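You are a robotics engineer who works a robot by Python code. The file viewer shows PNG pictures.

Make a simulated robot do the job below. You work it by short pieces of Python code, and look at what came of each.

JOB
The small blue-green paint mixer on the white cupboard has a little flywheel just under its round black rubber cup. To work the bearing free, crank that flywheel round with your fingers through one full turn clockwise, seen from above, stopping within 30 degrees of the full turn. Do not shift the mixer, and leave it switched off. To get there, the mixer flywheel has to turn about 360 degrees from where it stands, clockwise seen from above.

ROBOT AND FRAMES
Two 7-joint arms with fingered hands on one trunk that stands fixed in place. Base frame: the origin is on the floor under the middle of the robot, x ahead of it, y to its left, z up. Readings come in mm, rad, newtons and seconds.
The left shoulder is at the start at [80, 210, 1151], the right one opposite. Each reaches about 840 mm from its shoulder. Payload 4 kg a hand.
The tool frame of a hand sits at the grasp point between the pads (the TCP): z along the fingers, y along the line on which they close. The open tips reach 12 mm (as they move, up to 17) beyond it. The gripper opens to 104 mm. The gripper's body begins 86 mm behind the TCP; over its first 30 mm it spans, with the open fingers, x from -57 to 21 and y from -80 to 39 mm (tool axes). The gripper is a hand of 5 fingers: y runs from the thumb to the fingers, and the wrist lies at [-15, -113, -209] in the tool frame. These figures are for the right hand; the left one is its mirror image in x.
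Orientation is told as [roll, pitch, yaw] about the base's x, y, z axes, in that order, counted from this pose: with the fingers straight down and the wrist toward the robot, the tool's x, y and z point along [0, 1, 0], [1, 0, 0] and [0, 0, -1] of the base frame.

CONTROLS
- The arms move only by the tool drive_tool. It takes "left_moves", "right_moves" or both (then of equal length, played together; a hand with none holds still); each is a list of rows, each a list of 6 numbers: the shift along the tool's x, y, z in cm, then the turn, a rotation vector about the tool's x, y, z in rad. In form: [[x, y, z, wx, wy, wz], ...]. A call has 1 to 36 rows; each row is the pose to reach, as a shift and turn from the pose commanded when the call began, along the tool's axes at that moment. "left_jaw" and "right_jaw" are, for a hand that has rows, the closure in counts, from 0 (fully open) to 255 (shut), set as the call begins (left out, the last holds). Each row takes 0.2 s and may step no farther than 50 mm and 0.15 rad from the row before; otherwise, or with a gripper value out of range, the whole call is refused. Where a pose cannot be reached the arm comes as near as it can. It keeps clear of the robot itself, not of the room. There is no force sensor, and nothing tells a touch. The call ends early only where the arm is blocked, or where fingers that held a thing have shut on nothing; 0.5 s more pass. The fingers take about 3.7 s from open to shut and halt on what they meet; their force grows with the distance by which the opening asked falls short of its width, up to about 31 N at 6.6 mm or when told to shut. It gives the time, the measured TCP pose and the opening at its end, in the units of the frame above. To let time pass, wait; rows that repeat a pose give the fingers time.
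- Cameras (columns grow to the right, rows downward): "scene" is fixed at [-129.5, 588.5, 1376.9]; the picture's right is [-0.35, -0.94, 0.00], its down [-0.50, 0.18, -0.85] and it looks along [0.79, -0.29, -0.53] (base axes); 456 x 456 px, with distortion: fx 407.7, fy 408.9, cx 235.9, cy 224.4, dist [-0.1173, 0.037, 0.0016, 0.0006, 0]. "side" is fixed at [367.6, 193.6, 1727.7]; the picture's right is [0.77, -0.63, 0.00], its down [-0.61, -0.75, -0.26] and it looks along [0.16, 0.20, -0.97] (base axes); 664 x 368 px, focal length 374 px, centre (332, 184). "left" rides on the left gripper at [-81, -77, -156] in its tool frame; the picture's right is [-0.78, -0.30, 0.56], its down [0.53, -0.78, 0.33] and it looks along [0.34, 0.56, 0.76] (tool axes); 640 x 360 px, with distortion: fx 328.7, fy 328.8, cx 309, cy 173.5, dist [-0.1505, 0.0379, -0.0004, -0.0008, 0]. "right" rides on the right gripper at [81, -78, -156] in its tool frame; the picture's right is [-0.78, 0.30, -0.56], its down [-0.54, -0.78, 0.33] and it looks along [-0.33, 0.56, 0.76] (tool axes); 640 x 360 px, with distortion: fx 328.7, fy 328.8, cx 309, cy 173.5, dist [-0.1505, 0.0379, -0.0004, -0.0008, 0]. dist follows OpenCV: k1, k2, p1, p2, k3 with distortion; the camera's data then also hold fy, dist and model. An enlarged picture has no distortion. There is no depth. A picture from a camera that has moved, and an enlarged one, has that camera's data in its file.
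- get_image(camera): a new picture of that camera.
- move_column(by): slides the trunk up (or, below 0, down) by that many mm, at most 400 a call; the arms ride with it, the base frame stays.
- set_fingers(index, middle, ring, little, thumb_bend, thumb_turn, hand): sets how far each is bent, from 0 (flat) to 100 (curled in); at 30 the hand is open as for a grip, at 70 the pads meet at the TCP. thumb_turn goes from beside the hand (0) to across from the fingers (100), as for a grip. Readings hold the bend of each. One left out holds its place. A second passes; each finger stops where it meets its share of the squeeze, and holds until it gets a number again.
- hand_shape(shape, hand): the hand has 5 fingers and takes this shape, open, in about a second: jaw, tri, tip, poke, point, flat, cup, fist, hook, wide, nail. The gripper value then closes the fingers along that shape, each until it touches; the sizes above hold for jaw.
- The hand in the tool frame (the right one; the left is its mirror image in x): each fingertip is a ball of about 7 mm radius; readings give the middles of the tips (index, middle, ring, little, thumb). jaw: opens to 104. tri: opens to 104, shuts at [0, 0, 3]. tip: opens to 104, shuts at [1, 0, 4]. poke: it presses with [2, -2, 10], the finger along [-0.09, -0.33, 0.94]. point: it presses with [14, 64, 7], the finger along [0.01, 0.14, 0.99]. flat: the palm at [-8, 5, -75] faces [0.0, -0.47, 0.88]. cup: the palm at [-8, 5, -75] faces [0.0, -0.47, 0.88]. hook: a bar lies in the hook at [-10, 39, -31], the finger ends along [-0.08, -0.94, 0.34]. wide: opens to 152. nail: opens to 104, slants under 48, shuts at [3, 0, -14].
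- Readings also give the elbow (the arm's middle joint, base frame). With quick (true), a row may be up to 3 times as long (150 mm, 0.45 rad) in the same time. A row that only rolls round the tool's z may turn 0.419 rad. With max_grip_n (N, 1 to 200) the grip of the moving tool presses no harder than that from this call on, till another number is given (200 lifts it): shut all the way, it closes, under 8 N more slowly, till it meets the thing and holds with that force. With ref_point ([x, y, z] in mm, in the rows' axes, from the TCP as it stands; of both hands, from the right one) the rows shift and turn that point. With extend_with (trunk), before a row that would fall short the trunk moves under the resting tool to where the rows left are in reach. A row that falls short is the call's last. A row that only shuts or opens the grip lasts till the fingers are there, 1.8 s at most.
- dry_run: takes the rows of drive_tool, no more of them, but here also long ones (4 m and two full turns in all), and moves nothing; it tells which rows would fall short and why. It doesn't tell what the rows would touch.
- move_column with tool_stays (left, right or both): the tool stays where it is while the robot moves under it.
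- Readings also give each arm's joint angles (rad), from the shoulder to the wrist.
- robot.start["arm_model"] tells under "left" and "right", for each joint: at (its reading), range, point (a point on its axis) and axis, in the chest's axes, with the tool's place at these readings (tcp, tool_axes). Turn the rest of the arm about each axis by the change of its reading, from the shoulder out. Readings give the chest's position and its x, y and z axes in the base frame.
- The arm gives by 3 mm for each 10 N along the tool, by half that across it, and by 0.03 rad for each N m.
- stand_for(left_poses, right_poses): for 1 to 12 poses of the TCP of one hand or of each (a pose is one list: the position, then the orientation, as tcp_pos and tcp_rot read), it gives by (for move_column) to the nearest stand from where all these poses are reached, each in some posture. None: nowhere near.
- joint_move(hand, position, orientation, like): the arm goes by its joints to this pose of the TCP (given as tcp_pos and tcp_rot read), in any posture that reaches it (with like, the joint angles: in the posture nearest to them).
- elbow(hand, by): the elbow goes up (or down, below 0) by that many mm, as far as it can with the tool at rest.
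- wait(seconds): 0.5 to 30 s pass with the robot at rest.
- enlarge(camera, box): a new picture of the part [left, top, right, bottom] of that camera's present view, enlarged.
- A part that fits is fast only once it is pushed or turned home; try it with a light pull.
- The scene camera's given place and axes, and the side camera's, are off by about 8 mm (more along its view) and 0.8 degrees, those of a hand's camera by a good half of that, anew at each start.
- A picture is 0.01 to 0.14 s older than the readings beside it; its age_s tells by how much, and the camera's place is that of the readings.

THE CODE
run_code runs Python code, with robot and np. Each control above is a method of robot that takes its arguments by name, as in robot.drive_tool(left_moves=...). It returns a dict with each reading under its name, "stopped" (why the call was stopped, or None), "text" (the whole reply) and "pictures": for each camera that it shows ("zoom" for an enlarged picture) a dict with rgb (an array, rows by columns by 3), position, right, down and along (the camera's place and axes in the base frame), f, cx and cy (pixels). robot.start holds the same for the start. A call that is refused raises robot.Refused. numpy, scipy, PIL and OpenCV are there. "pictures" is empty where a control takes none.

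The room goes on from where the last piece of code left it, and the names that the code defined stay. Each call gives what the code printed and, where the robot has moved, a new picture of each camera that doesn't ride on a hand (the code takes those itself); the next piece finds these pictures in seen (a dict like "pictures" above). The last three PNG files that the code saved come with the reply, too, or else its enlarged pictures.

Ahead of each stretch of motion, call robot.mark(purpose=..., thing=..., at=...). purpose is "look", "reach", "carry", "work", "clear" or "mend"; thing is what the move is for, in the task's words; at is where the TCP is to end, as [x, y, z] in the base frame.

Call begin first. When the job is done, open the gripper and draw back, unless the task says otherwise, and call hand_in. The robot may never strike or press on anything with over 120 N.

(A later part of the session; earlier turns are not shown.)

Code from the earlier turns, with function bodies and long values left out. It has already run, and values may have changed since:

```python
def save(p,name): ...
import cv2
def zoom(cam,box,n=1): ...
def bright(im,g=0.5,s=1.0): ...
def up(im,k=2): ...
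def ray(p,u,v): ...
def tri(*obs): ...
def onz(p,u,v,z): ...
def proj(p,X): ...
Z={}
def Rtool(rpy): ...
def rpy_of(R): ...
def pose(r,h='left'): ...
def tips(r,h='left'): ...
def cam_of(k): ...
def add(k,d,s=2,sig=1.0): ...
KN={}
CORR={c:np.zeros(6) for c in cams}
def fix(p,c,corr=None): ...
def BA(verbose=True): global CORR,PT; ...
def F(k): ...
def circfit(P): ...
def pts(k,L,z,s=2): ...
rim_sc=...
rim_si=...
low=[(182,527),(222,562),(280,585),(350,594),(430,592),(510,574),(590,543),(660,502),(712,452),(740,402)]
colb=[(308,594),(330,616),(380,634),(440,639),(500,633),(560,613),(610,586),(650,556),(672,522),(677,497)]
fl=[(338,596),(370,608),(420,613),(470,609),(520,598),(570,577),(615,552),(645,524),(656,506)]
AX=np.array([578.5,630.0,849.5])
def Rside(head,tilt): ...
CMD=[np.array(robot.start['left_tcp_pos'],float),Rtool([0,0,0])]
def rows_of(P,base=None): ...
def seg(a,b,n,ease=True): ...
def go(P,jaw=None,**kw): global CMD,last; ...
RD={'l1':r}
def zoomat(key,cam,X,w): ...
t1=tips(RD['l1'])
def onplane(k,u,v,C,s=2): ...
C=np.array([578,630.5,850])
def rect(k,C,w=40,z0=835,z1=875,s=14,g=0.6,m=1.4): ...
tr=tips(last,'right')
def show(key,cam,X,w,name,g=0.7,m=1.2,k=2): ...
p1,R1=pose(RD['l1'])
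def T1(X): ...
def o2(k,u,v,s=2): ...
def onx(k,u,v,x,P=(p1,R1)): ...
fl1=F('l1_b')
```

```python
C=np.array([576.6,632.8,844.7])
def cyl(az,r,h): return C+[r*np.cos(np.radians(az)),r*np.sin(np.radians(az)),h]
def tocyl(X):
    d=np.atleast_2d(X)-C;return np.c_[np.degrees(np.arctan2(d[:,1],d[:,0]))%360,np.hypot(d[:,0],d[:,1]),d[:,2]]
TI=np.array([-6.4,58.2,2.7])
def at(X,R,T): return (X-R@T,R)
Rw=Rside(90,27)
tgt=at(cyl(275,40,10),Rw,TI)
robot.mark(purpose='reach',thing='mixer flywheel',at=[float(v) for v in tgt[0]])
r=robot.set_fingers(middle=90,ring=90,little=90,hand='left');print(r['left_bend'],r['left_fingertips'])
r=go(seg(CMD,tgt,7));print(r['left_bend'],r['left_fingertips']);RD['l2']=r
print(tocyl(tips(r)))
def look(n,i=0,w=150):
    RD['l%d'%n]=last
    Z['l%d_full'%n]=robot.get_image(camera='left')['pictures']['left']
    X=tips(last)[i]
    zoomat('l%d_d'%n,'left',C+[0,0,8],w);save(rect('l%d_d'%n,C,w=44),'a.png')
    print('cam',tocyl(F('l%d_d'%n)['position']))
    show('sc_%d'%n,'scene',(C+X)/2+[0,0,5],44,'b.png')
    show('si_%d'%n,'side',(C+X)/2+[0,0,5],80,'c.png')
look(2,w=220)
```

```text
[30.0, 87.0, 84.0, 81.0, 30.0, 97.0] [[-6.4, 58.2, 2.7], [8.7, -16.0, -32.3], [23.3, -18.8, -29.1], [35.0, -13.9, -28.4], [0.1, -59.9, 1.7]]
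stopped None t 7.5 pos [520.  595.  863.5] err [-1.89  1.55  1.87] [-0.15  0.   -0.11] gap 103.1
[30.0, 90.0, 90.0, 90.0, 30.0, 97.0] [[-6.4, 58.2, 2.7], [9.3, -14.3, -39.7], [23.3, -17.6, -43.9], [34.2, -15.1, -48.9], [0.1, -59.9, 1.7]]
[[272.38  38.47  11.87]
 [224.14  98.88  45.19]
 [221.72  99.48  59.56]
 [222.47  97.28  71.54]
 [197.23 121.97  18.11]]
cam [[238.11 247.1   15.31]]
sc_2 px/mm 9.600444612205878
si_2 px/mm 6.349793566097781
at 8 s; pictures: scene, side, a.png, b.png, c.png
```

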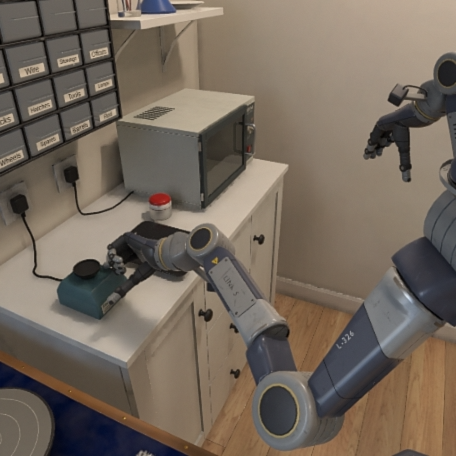

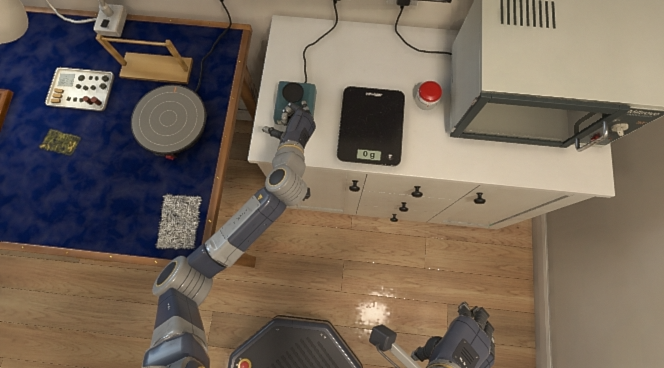

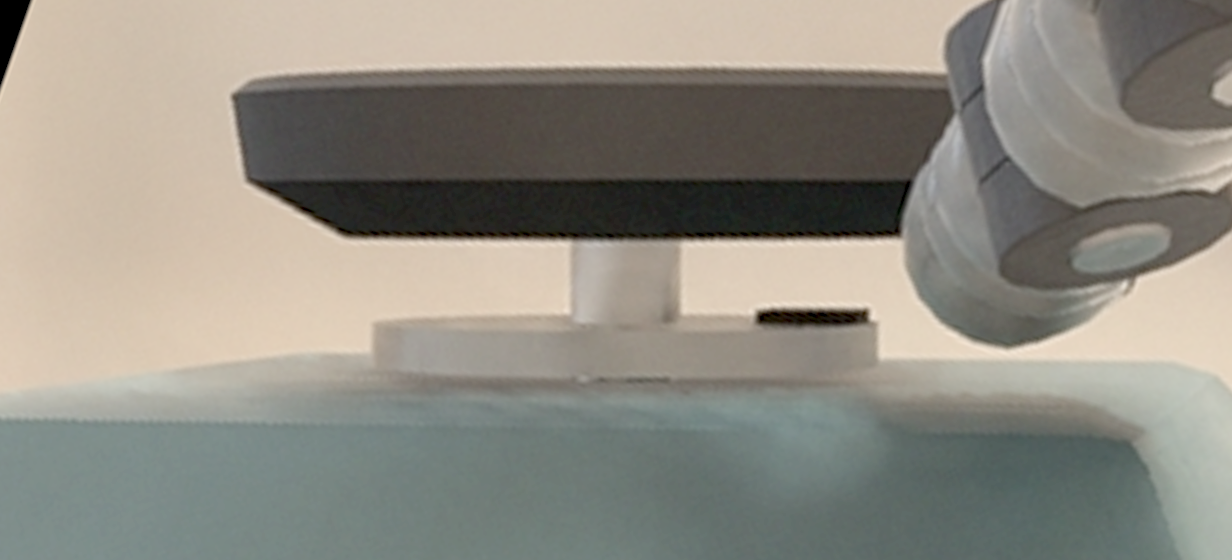

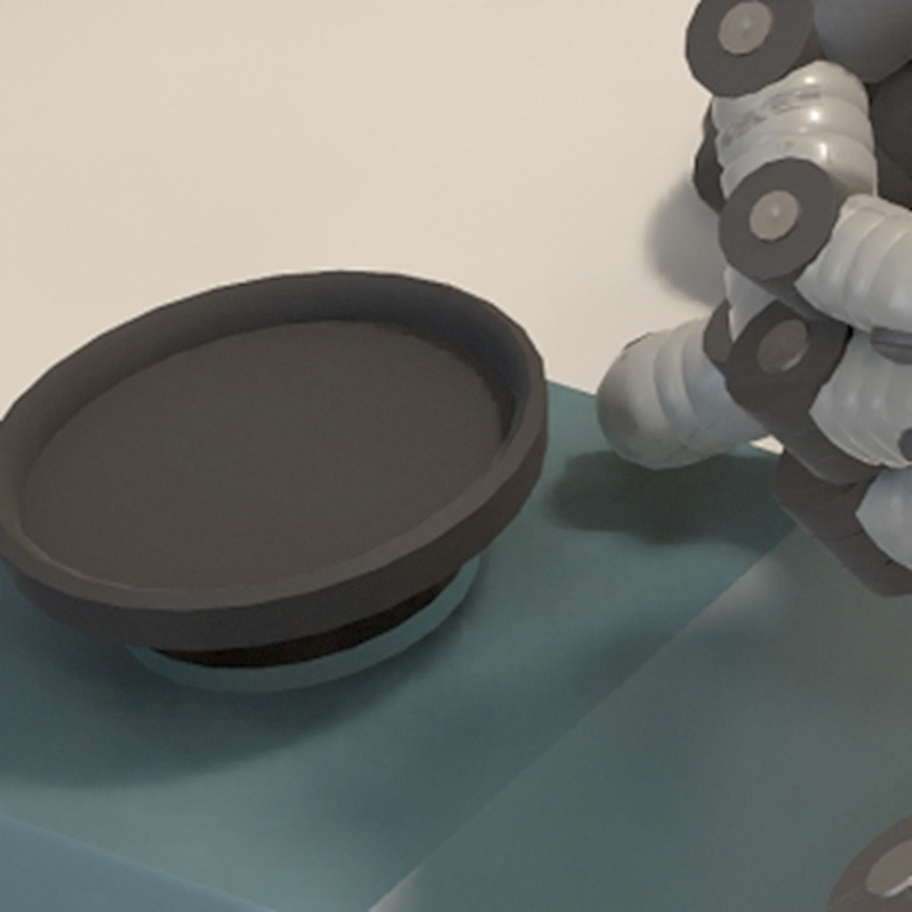

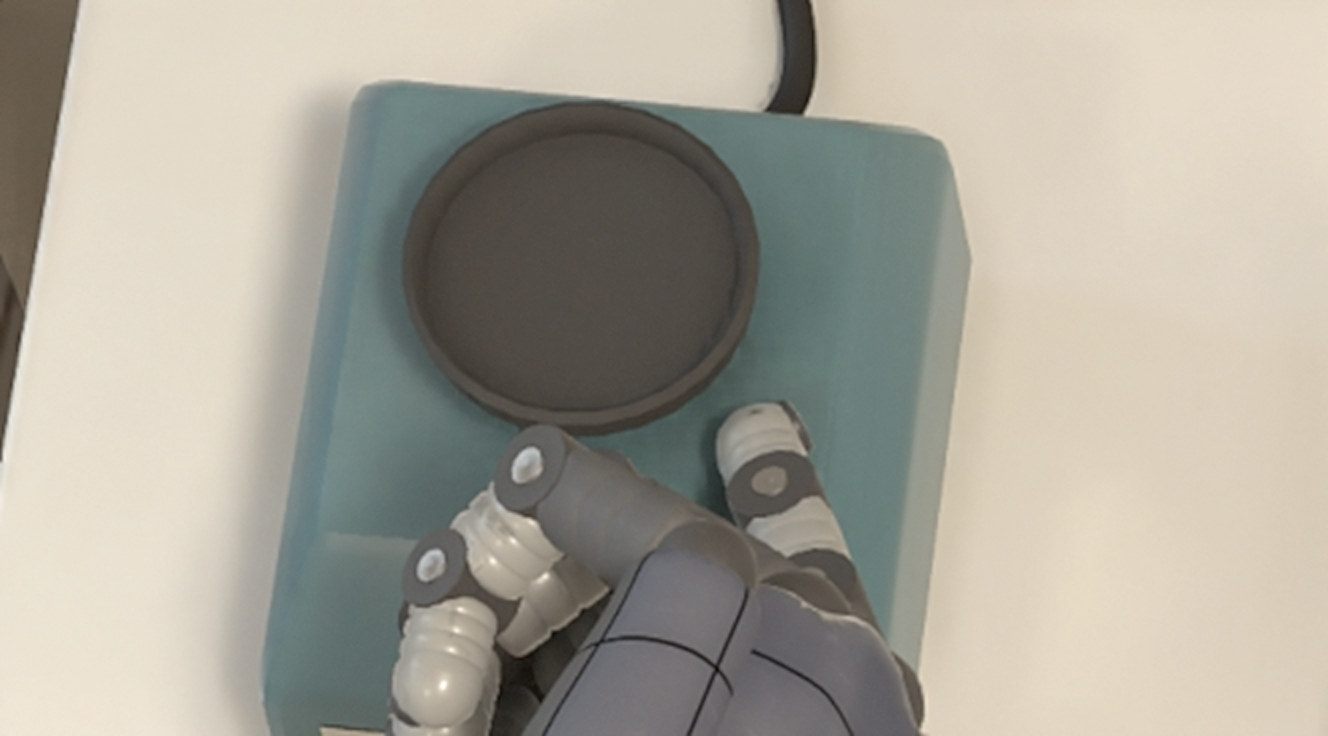

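```python
X,e=tri(o2('sc_2',662,403),o2('si_2',760,447));print(tocyl(X),e,X-tips(last)[0])
print(proj(F('sc_2'),tips(last)[0])*2,proj(F('si_2'),tips(last)[0])*2)
f=F('l2_d');q=proj(f,tips(last)[0])[0];a=onplane('l2_d',q[0],q[1],C,1);print((a[0]+44)*14,(875-a[1])*14)
save(Z['l2_full'],'a.png')
show('l2_e','left',(tips(last)[0]+C)/2+[0,0,3],110,'b.png',0.6,1.3)
print(proj(F('l2_e'),tips(last)[0])*2);print(last['text'])
```

```text
[[276.75  38.55  10.82]] [np.float64(0.08376624796494747), np.float64(0.08376624796526556)] [ 2.93  0.15 -1.05]
[[663.17 410.35]] [[744.86 455.14]]
964.3946959538782 265.13128427342485
l2_e px/mm 16.309768530627963
[[545.72 185.93]]
time: 7.5
left_tcp_pos: [520.0, 595.0, 863.5]
left_tcp_rot: [1.097, 0.0, -0.002]
left_finger_gap: 103.1
left_shape: fingers
left_bend: [30.0, 90.0, 90.0, 90.0, 30.0, 97.0]
left_fingertips: [[-6.4, 58.2, 2.7], [9.3, -14.3, -39.7], [23.3, -17.6, -43.9], [34.2, -15.1, -48.9], [0.1, -59.9, 1.7]]
left_joint angles: [1.307, 0.696, -1.199, 1.45, -0.314, -0.908, -0.213]
left_elbow: [111.0, 392.3, 916.4]
right_tcp_pos: [453.6, 22.9, 1046.7]
right_tcp_rot: [-0.002, 0.001, 0.0]
right_finger_gap: 103.5
right_shape: jaw
right_bend: [30.0, 30.0, 30.0, 30.0, 30.0, 97.0]
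right_fingertips: [[5.4, 58.3, 3.5], [-11.0, 59.4, 3.4], [-27.9, 59.0, -0.5], [-43.7, 57.7, -18.8], [-0.5, -58.7, 1.6]]
right_joint angles: [-0.993, 1.047, 0.368, 1.756, -0.82, -2.016, 0.063]
right_elbow: [211.6, 3.1, 986.1]
left joints allow a turn about the tool's z of: [2.443, -2.269]
trunk travel left (down, up): [-526.0, 314.0]
chest position: [2.4, 3.0, 1149.6]
chest axes: [[1.0, 0.0, -0.0022], [0.0, 1.0, -0.0017], [0.0022, 0.0017, 1.0]]
at 8 s; pictures: a.png, b.png
```

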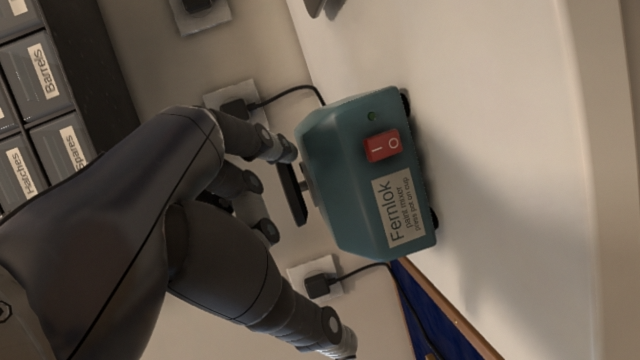

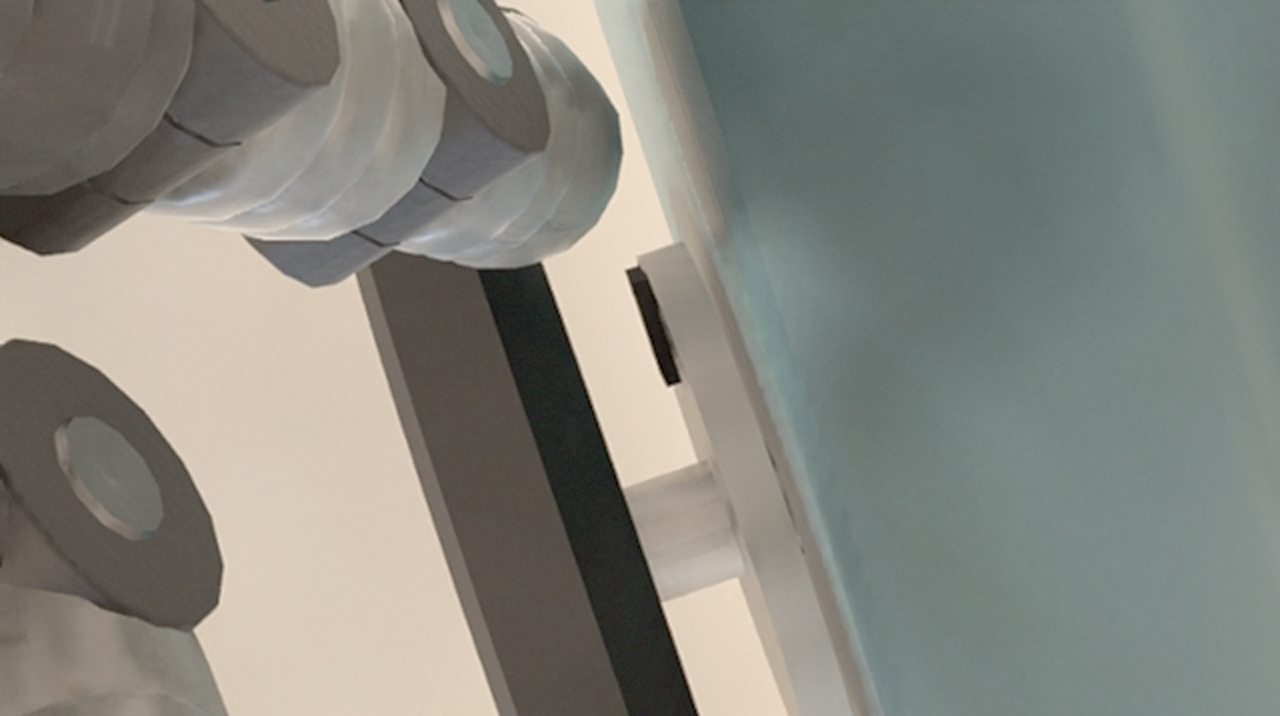

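```python
def shift_to(Xnow,Xs):
    return [(CMD[0]+(x-Xnow),CMD[1]) for x in Xs]
Xn=cyl(276.75,38.55,10.95)
path=[cyl(276.5,37.5,9.2),cyl(275.5,35.5,7.6),cyl(274,33.5,7.3),cyl(271,32,7.3),cyl(268,31,7.3),cyl(265,30.5,7.3)]
P=shift_to(Xn,path)
robot.mark(purpose='reach',thing='mixer flywheel',at=[float(v) for v in P[-1][0]])
r=go(P);print(r['left_bend'],r['left_fingertips'][0],tocyl(tips(r)[0]+[2.9,0.15,-0.9]))
look(3,w=220)
```

```text
stopped None t 8.9 pos [514.4 601.2 859. ] err [-0.3  -0.15  1.02] [-0.15  0.   -0.11] gap 103.4
[30.0, 90.0, 90.0, 90.0, 30.0, 97.0] [-7.0, 59.1, 3.6] [[269.64  31.56   5.53]]
cam [[235.77 245.42  11.51]]
sc_3 px/mm 9.616863016752799
si_3 px/mm 6.330326395771943
at 9 s; pictures: scene, side, a.png, b.png, c.png
```

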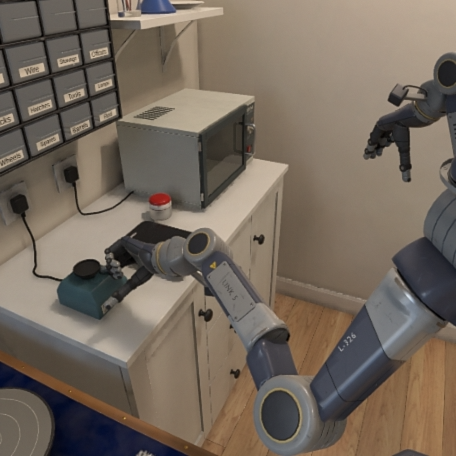

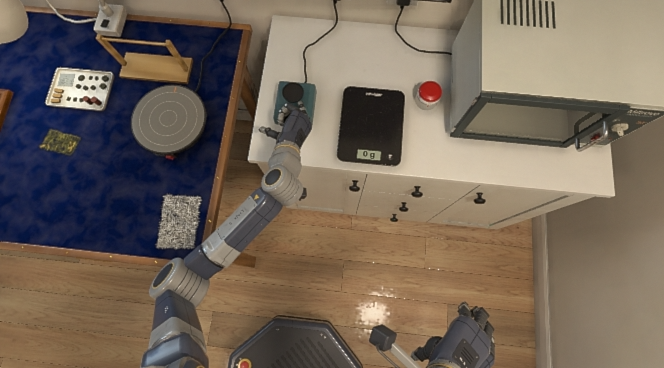

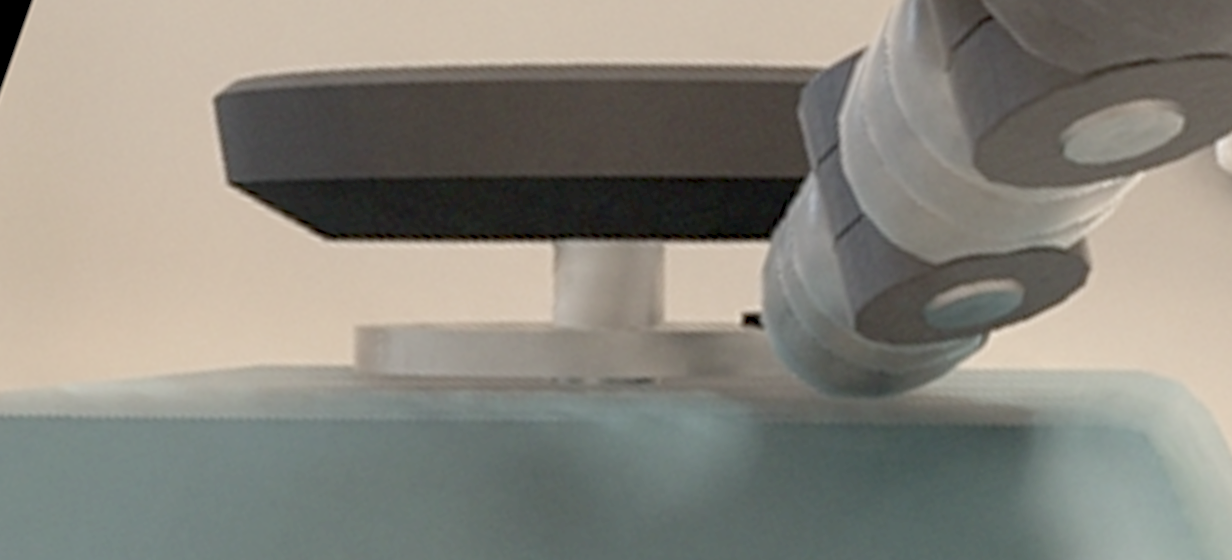

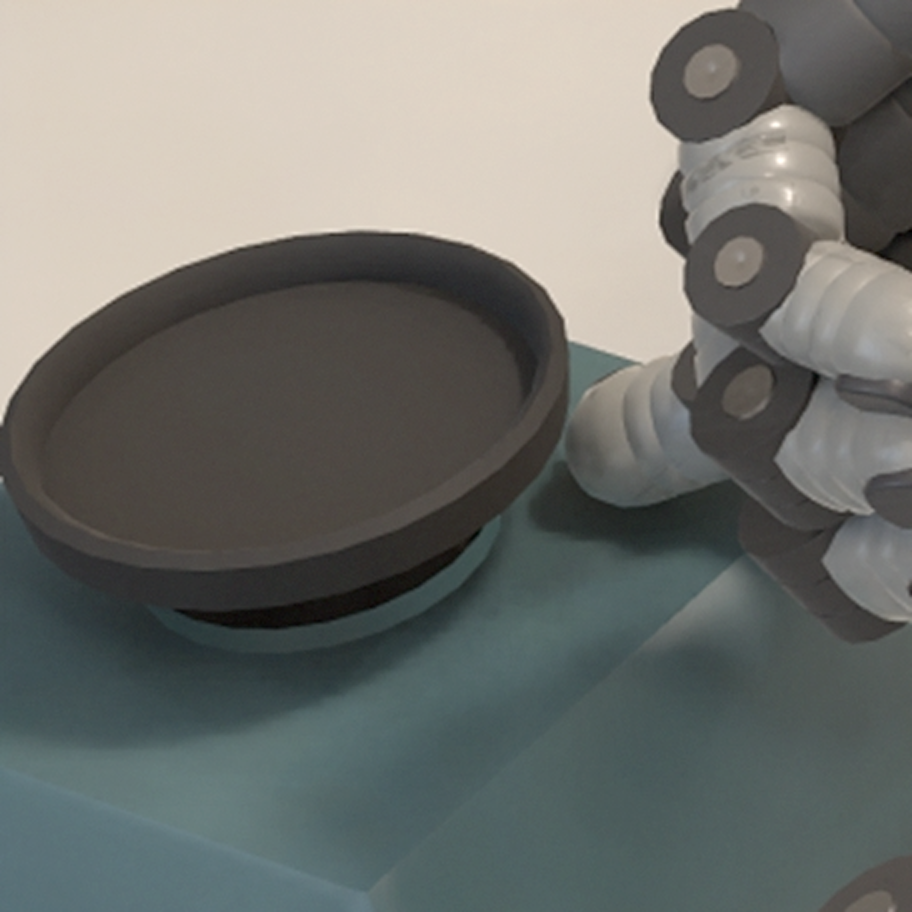

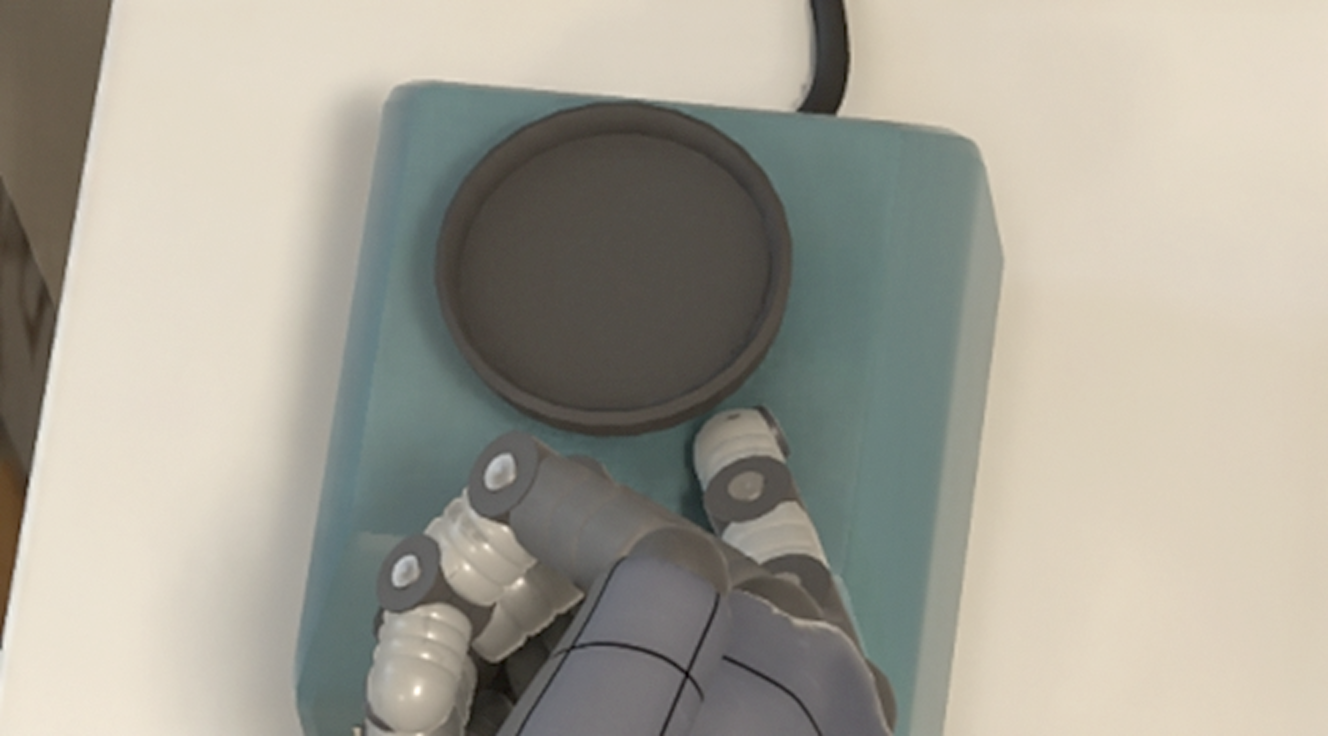

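```python
X,e=tri(o2('sc_3',631,442),o2('si_3',737,452));print(tocyl(X),e)
def warp(k,kref):
    a=Z[k];b=Z[kref];s=b['f']/a['f']
    M=np.array([[s,0,b['cx']-s*a['cx']],[0,s,b['cy']-s*a['cy']]])
    return cv2.warpAffine(a['rgb'],M,b['rgb'].shape[1::-1],flags=cv2.INTER_CUBIC)
def track(kref,k,u,v,h=18,srch=60):
    A=cv2.cvtColor(Z[kref]['rgb'],cv2.COLOR_RGB2GRAY).astype(np.float32);B=cv2.cvtColor(warp(k,kref),cv2.COLOR_RGB2GRAY).astype(np.float32)
    u=int(u);v=int(v);T=A[v-h:v+h+1,u-h:u+h+1];x0=max(0,u-h-srch);y0=max(0,v-h-srch)
    m=cv2.matchTemplate(B[y0:v+h+srch+1,x0:u+h+srch+1],T,cv2.TM_CCOEFF_NORMED);j,i=np.unravel_index(m.argmax(),m.shape)
    def sp(a,b,c): return 0.5*(a-c)/(a-2*b+c)
    try: di=sp(*m[j,i-1:i+2]);dj=sp(*m[j-1:j+2,i])
    except Exception: di=dj=0
    return np.array([x0+i+di+h-u,y0+j+dj+h-v]),round(float(m.max()),2)
print('mixer',track('si_2','si_3',190,50),track('si_2','si_3',465,75),track('si_2','si_3',215,110),track('sc_2','sc_3',170,140))
d1=track('sc_2','sc_3',335,200,24);d2=track('si_2','si_3',384,235,16);print(d1,d2)
X,e=tri(o2('sc_2',662+2*d1[0][0],403+2*d1[0][1]),o2('si_2',760+2*d2[0][0],447+2*d2[0][1]));print(tocyl(X),e)
d1=track('sc_2','sc_3',387,108,20);d2=track('si_2','si_3',215,282,14);print(d1,d2)
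print('hand moved',tri(o2('sc_2',774+2*d1[0][0],215+2*d1[0][1]),o2('si_2',430+2*d2[0][0],564+2*d2[0][1]))[0]-tri(o2('sc_2',774,215),o2('si_2',430,564))[0],'tip moved',X-cyl(276.75,38.55,10.82),'read',pose(RD['l3'])[0]-pose(RD['l2'])[0])
show('l3_e','left',(tips(last)[0]+C)/2+[0,0,3],110,'a.png',0.6,1.3)
print('finger in hand cam',track('l2_e','l3_e',240,50,30))
```

```text
[[266.62  31.72   6.94]] [np.float64(0.13371831132109413), np.float64(0.1337183113208793)]
mixer (array([ 0.01, -0.01]), 1.0) (array([-0.07,  0.05]), 1.0) (array([-0.14, -0.15]), 0.99) (array([-0.43,  0.04]), 1.0)
(array([-26.14,  39.03]), 0.95) (array([-28.19,   2.68]), 0.98)
[[266.37  31.77   7.12]] [np.float64(0.10070254067696105), np.float64(0.1007025406768715)]
(array([-28.19,  43.04]), 0.99) (array([-29.31,   2.92]), 0.97)
hand moved [-6.42  6.51 -3.92] tip moved [-6.54  6.58 -3.7 ] read [-5.6  6.2 -4.5]
l3_e px/mm 16.293644814999606
finger in hand cam (array([-1.08, -0.92]), 0.85)
at 9 s; pictures: a.png
```

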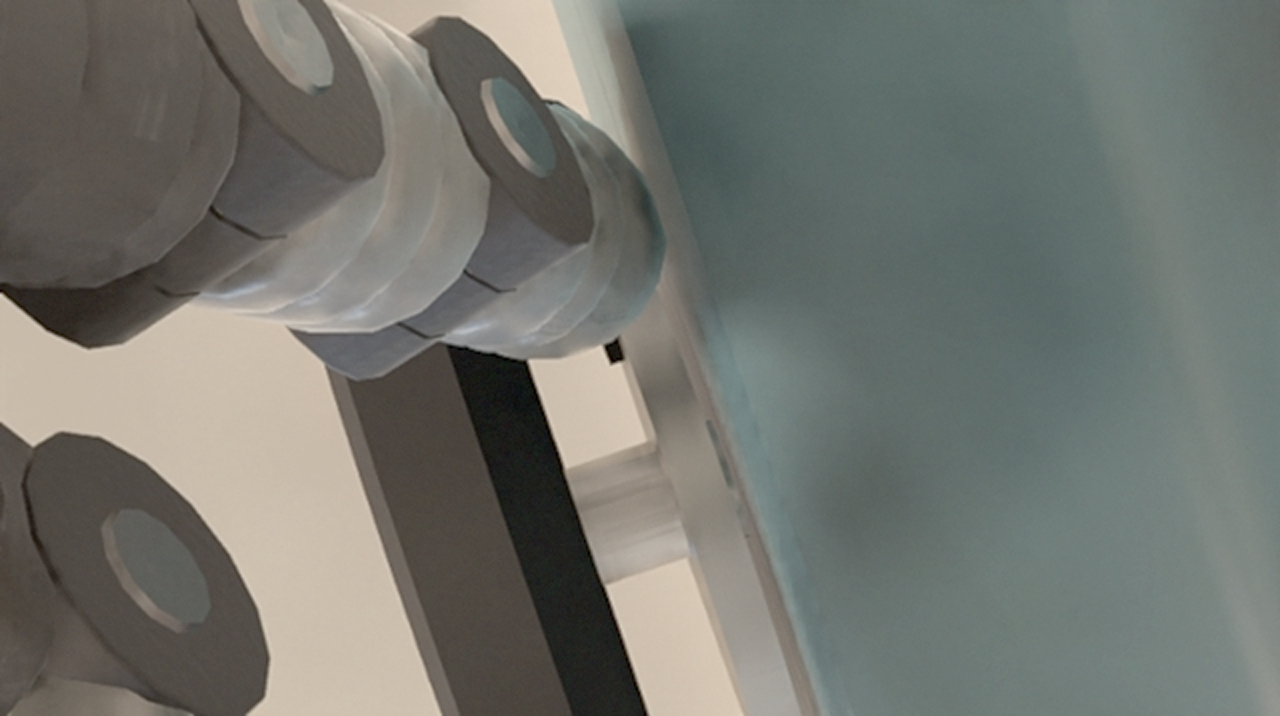

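```python
Xn=X.copy()
path=[cyl(263,31.2,7.2),cyl(259,30.7,7.2),cyl(255,30.2,7.2),cyl(251,29.9,7.2),cyl(247,29.7,7.2)]
P=shift_to(Xn,path)
robot.mark(purpose='work',thing='mixer flywheel',at=[float(v) for v in P[-1][0]])
r=go(P);print(r['left_bend'],r['left_fingertips'][0])
look(4,w=220)
print('mixer',track('si_2','si_4',190,50),track('si_2','si_4',465,75),track('si_2','si_4',215,110),track('sc_2','sc_4',170,140),track('sc_2','sc_4',60,300))
d1=track('sc_3','sc_4',370,131,20);d2=track('si_3','si_4',202,285,14);print(d1,d2)
print('hand moved',tri(o2('sc_3',740+2*d1[0][0],262+2*d1[0][1]),o2('si_3',404+2*d2[0][0],570+2*d2[0][1]))[0]-tri(o2('sc_3',740,262),o2('si_3',404,570))[0],'cmd',path[-1]-Xn,'read',pose(RD['l4'])[0]-pose(RD['l3'])[0])
```

```text
stopped None t 10.2 pos [505.  604.4 860.1] err [-0.1  -1.32  2.04] [-0.2  -0.11 -0.17] gap 103.5
[30.0, 90.0, 90.0, 90.0, 30.0, 97.0] [-7.0, 59.1, 3.6]
cam [[233.18 247.22  11.89]]
sc_4 px/mm 9.65021910175399
si_4 px/mm 6.431508610013556
mixer (array([0.02, 0.11]), 1.0) (array([-0.24,  0.11]), 1.0) (array([-0.18, -0.31]), 0.99) (array([0.73, 0.31]), 1.0) (array([-2.6 , -0.07]), 0.98)
(array([-20.11,  32.38]), 0.98) (array([  8.29, -42.73]), 0.89)
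hand moved [  9.88   8.96 -10.02] cmd [-9.59  4.37  0.08] read [-9.4  3.2  1.1]
at 10 s; pictures: scene, side, a.png, b.png, c.png
```

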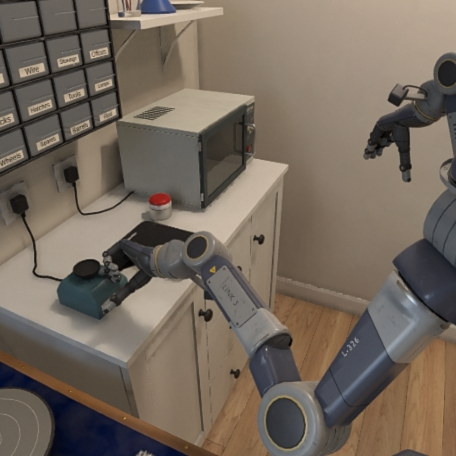

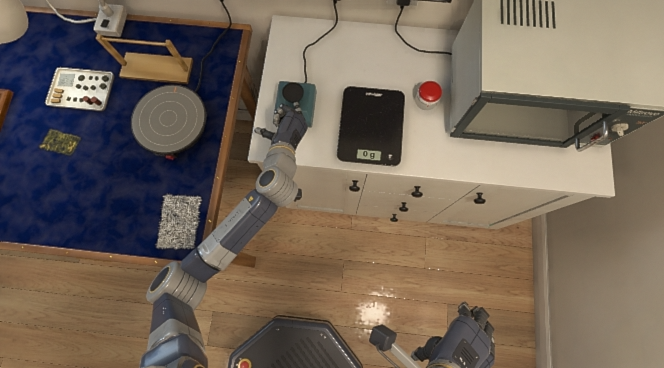

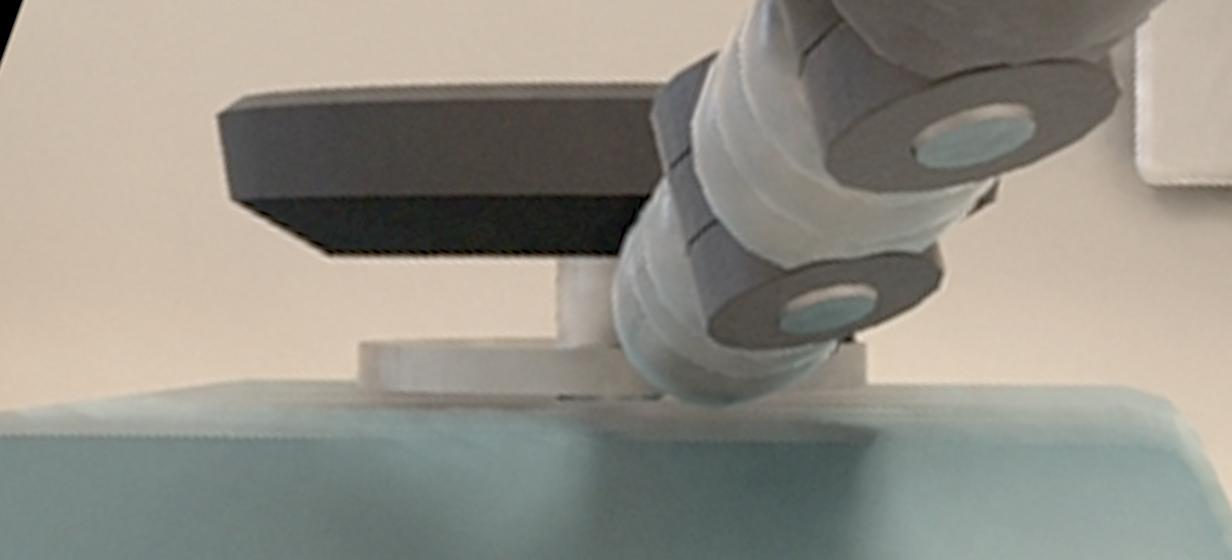

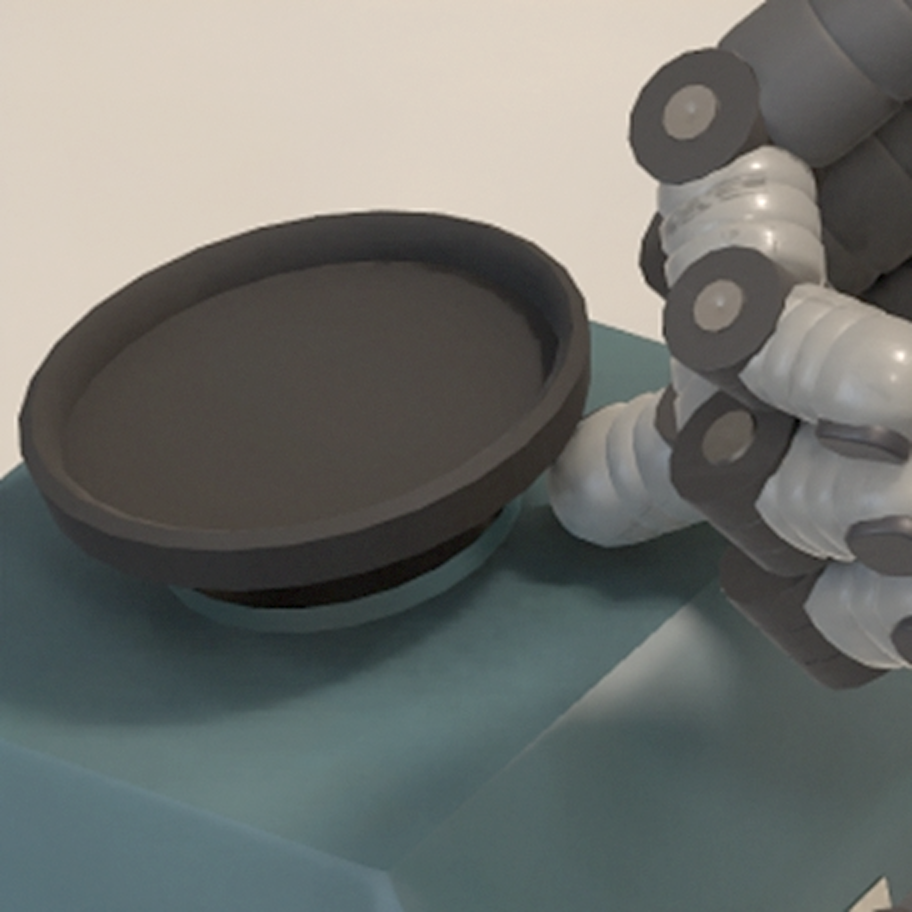

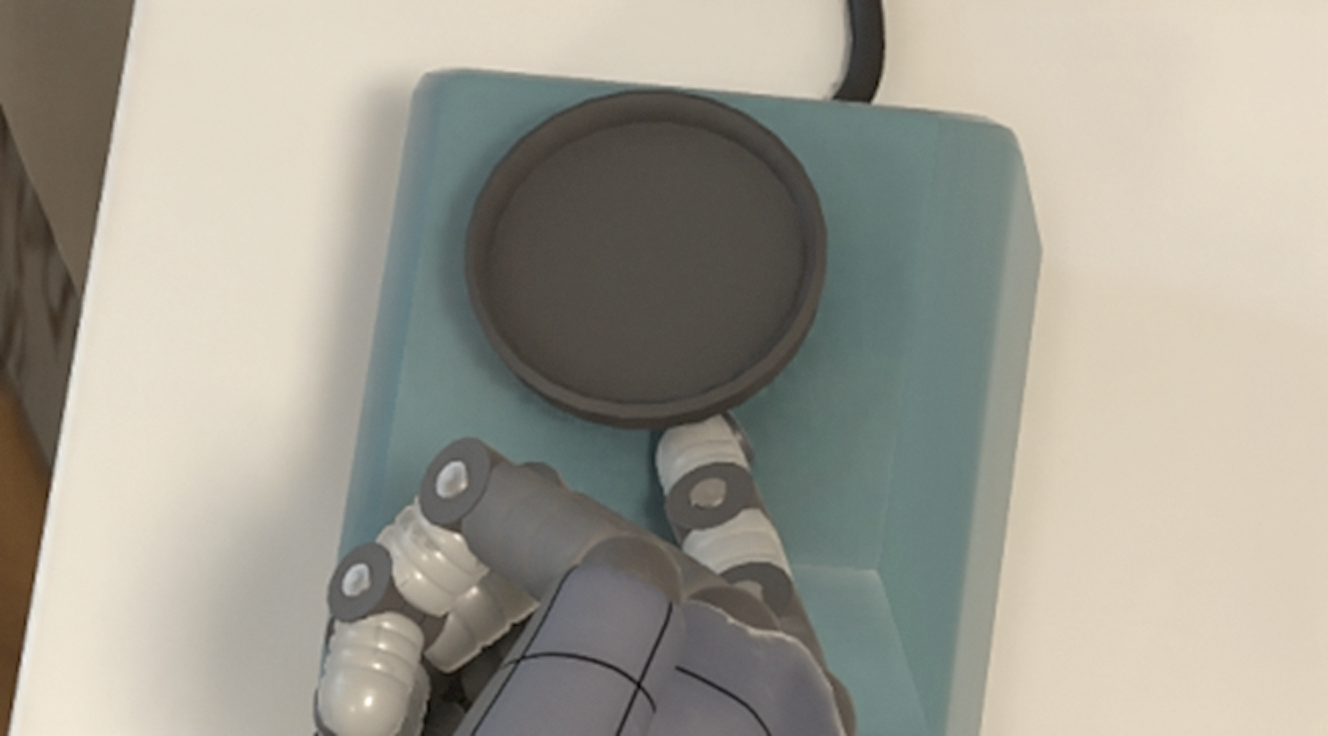

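```python
def track(kref,k,u,v,h=18,srch=25,guess=(0,0)):
    A=cv2.cvtColor(Z[kref]['rgb'],cv2.COLOR_RGB2GRAY).astype(np.float32);B=cv2.cvtColor(warp(k,kref),cv2.COLOR_RGB2GRAY).astype(np.float32)
    u=int(u);v=int(v);gu,gv=int(u+guess[0]),int(v+guess[1]);T=A[v-h:v+h+1,u-h:u+h+1];x0=max(0,gu-h-srch);y0=max(0,gv-h-srch)
    m=cv2.matchTemplate(B[y0:gv+h+srch+1,x0:gu+h+srch+1],T,cv2.TM_CCOEFF_NORMED);j,i=np.unravel_index(m.argmax(),m.shape)
    def sp(a,b,c): return 0.5*(a-c)/(a-2*b+c)
    try: di=sp(*m[j,i-1:i+2]);dj=sp(*m[j-1:j+2,i])
    except Exception: di=dj=0
    return np.array([x0+i+di+h-u,y0+j+dj+h-v]),round(float(m.max()),2)
def moved(n0,n1,a,b,d,h=(20,14)):
    X0=tri(o2('sc_%d'%n0,*a),o2('si_%d'%n0,*b))[0];ob=[]
    for c,q,hh in (('sc',a,h[0]),('si',b,h[1])):
        k='%s_%d'%(c,n0);g=proj(F(k),X0+d)[0]-proj(F(k),X0)[0]
        t,s=track(k,'%s_%d'%(c,n1),q[0]/2,q[1]/2,hh,20,g);ob.append(o2(k,q[0]+2*t[0],q[1]+2*t[1]))
    X1,e=tri(*ob);return X1-X0,e[0]
d=path[-1]-Xn
print('hand',moved(3,4,(740,262),(404,570),d));m=moved(3,4,(650,460),(745,470),d,(20,14));print('tip',m,tocyl(Xn+m[0]))
X4=Xn+m[0]
show('l4_e','left',(tips(last)[0]+C)/2+[0,0,3],110,'a.png',0.6,1.3)
print('finger in hand cam',track('l3_e','l4_e',250,90,40),track('l2_e','l4_e',220,50,40))
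A=Z['sc_2']['rgb'].astype(float);B=warp('sc_4','sc_2').astype(float)
save(up(np.clip(128+(B-A)*5,0,255).astype(np.uint8)),'b.png')
A=Z['si_2']['rgb'].astype(float);B=warp('si_4','si_2').astype(float)
save(up(np.clip(128+(B-A)*5,0,255).astype(np.uint8)),'c.png')
```

```text
hand (array([-10.14,   4.68,   1.  ]), np.float64(0.3565834573265912))
tip (array([-10.14,   4.79,   0.87]), np.float64(0.04296180859978037)) [[245.7   29.53   7.99]]
l4_e px/mm 16.25753330461843
finger in hand cam (array([-0.04, -0.39]), 0.93) (array([-1.16, -1.1 ]), 0.93)
at 10 s; pictures: a.png, b.png, c.png
```

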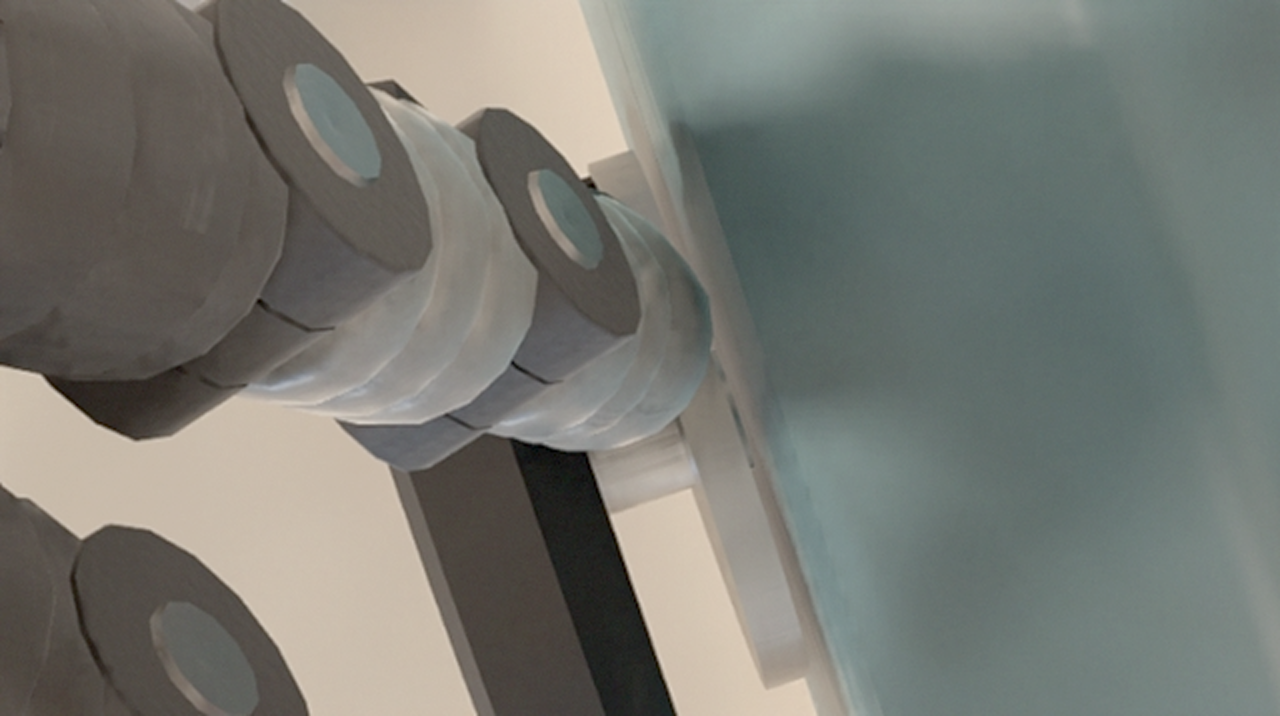

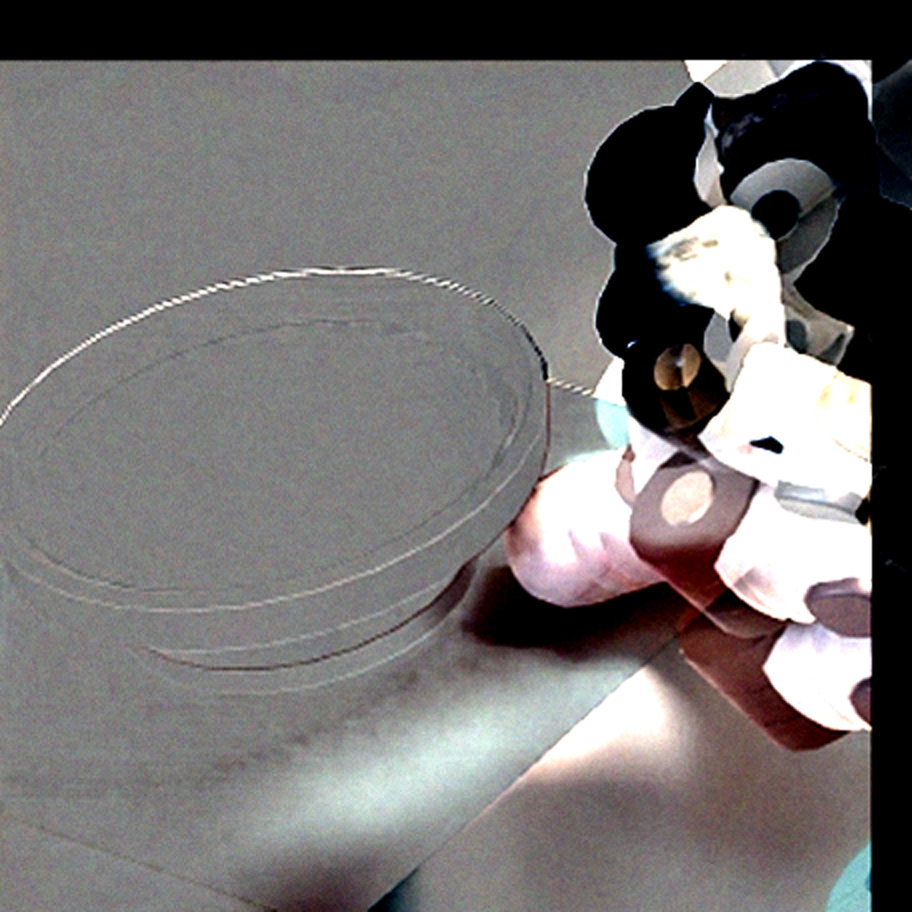

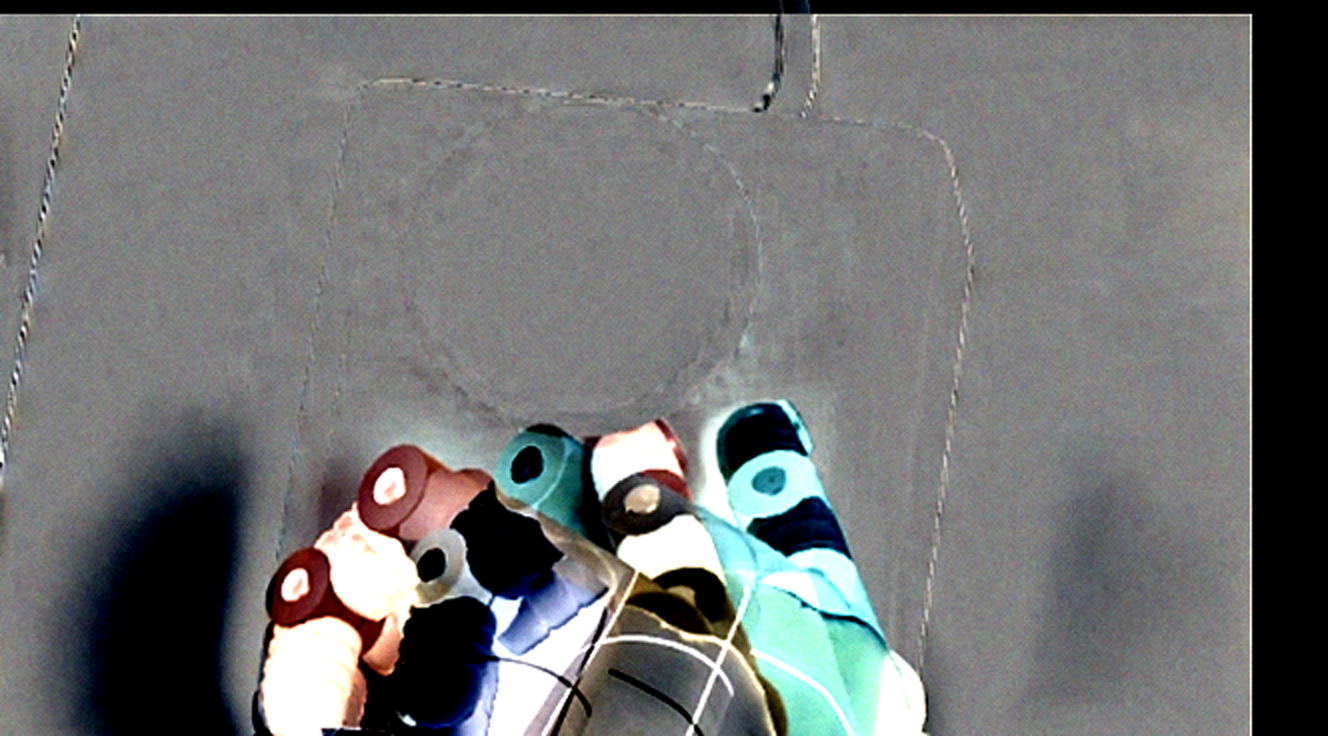

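```python
Xn=X4.copy()
path=[cyl(243,28.6,7.7),cyl(239.5,27.7,7.5),cyl(235,27.1,7.4),cyl(230,26.8,7.4),cyl(225,26.6,7.4)]
P=shift_to(Xn,path)
robot.mark(purpose='work',thing='mixer flywheel',at=[float(v) for v in P[-1][0]])
r=go(P);print(r['left_bend'],r['left_fingertips'][0])
look(5,w=220)
print('mixer',track('si_2','si_5',190,50),track('si_2','si_5',465,75),track('si_2','si_5',215,110),track('sc_2','sc_5',170,140))
d=path[-1]-Xn
print('cmd',d,'hand',moved(4,5,(717,305),(356,579),d));m=moved(4,5,(635,500),(706,485),d,(20,14));print('tip',m,tocyl(Xn+m[0]))
X5=Xn+m[0]
zoomat('l5_e','left',(tips(last)[0]+C)/2+[0,0,3],110)
print('finger in hand cam',track('l4_e','l5_e',280,130,40))
```

```text
stopped None t 11.5 pos [497.7 613.7 857.5] err [-0.75 -0.12  0.03] [-0.03  0.06 -0.17] gap 103.5
[30.0, 90.0, 90.0, 90.0, 30.0, 97.0] [-7.0, 59.1, 3.6]
cam [[230.99 245.55  10.9 ]]
sc_5 px/mm 9.673276915131472
si_5 px/mm 6.419920238818062
mixer (array([-0.04,  0.11]), 1.0) (array([-0.24,  0.13]), 1.0) (array([-0.17, -0.33]), 0.99) (array([0.33, 0.08]), 1.0)
cmd [-6.66  8.1  -0.59] hand (array([-6.83,  8.06, -1.01]), np.float64(0.0873607481555651))
tip (array([-6.95,  8.4 , -1.1 ]), np.float64(0.6669865083349362)) [[224.1   26.59   6.89]]
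finger in hand cam (array([ 0.14, -0.17]), 0.95)
at 12 s; pictures: scene, side, a.png, b.png, c.png
```

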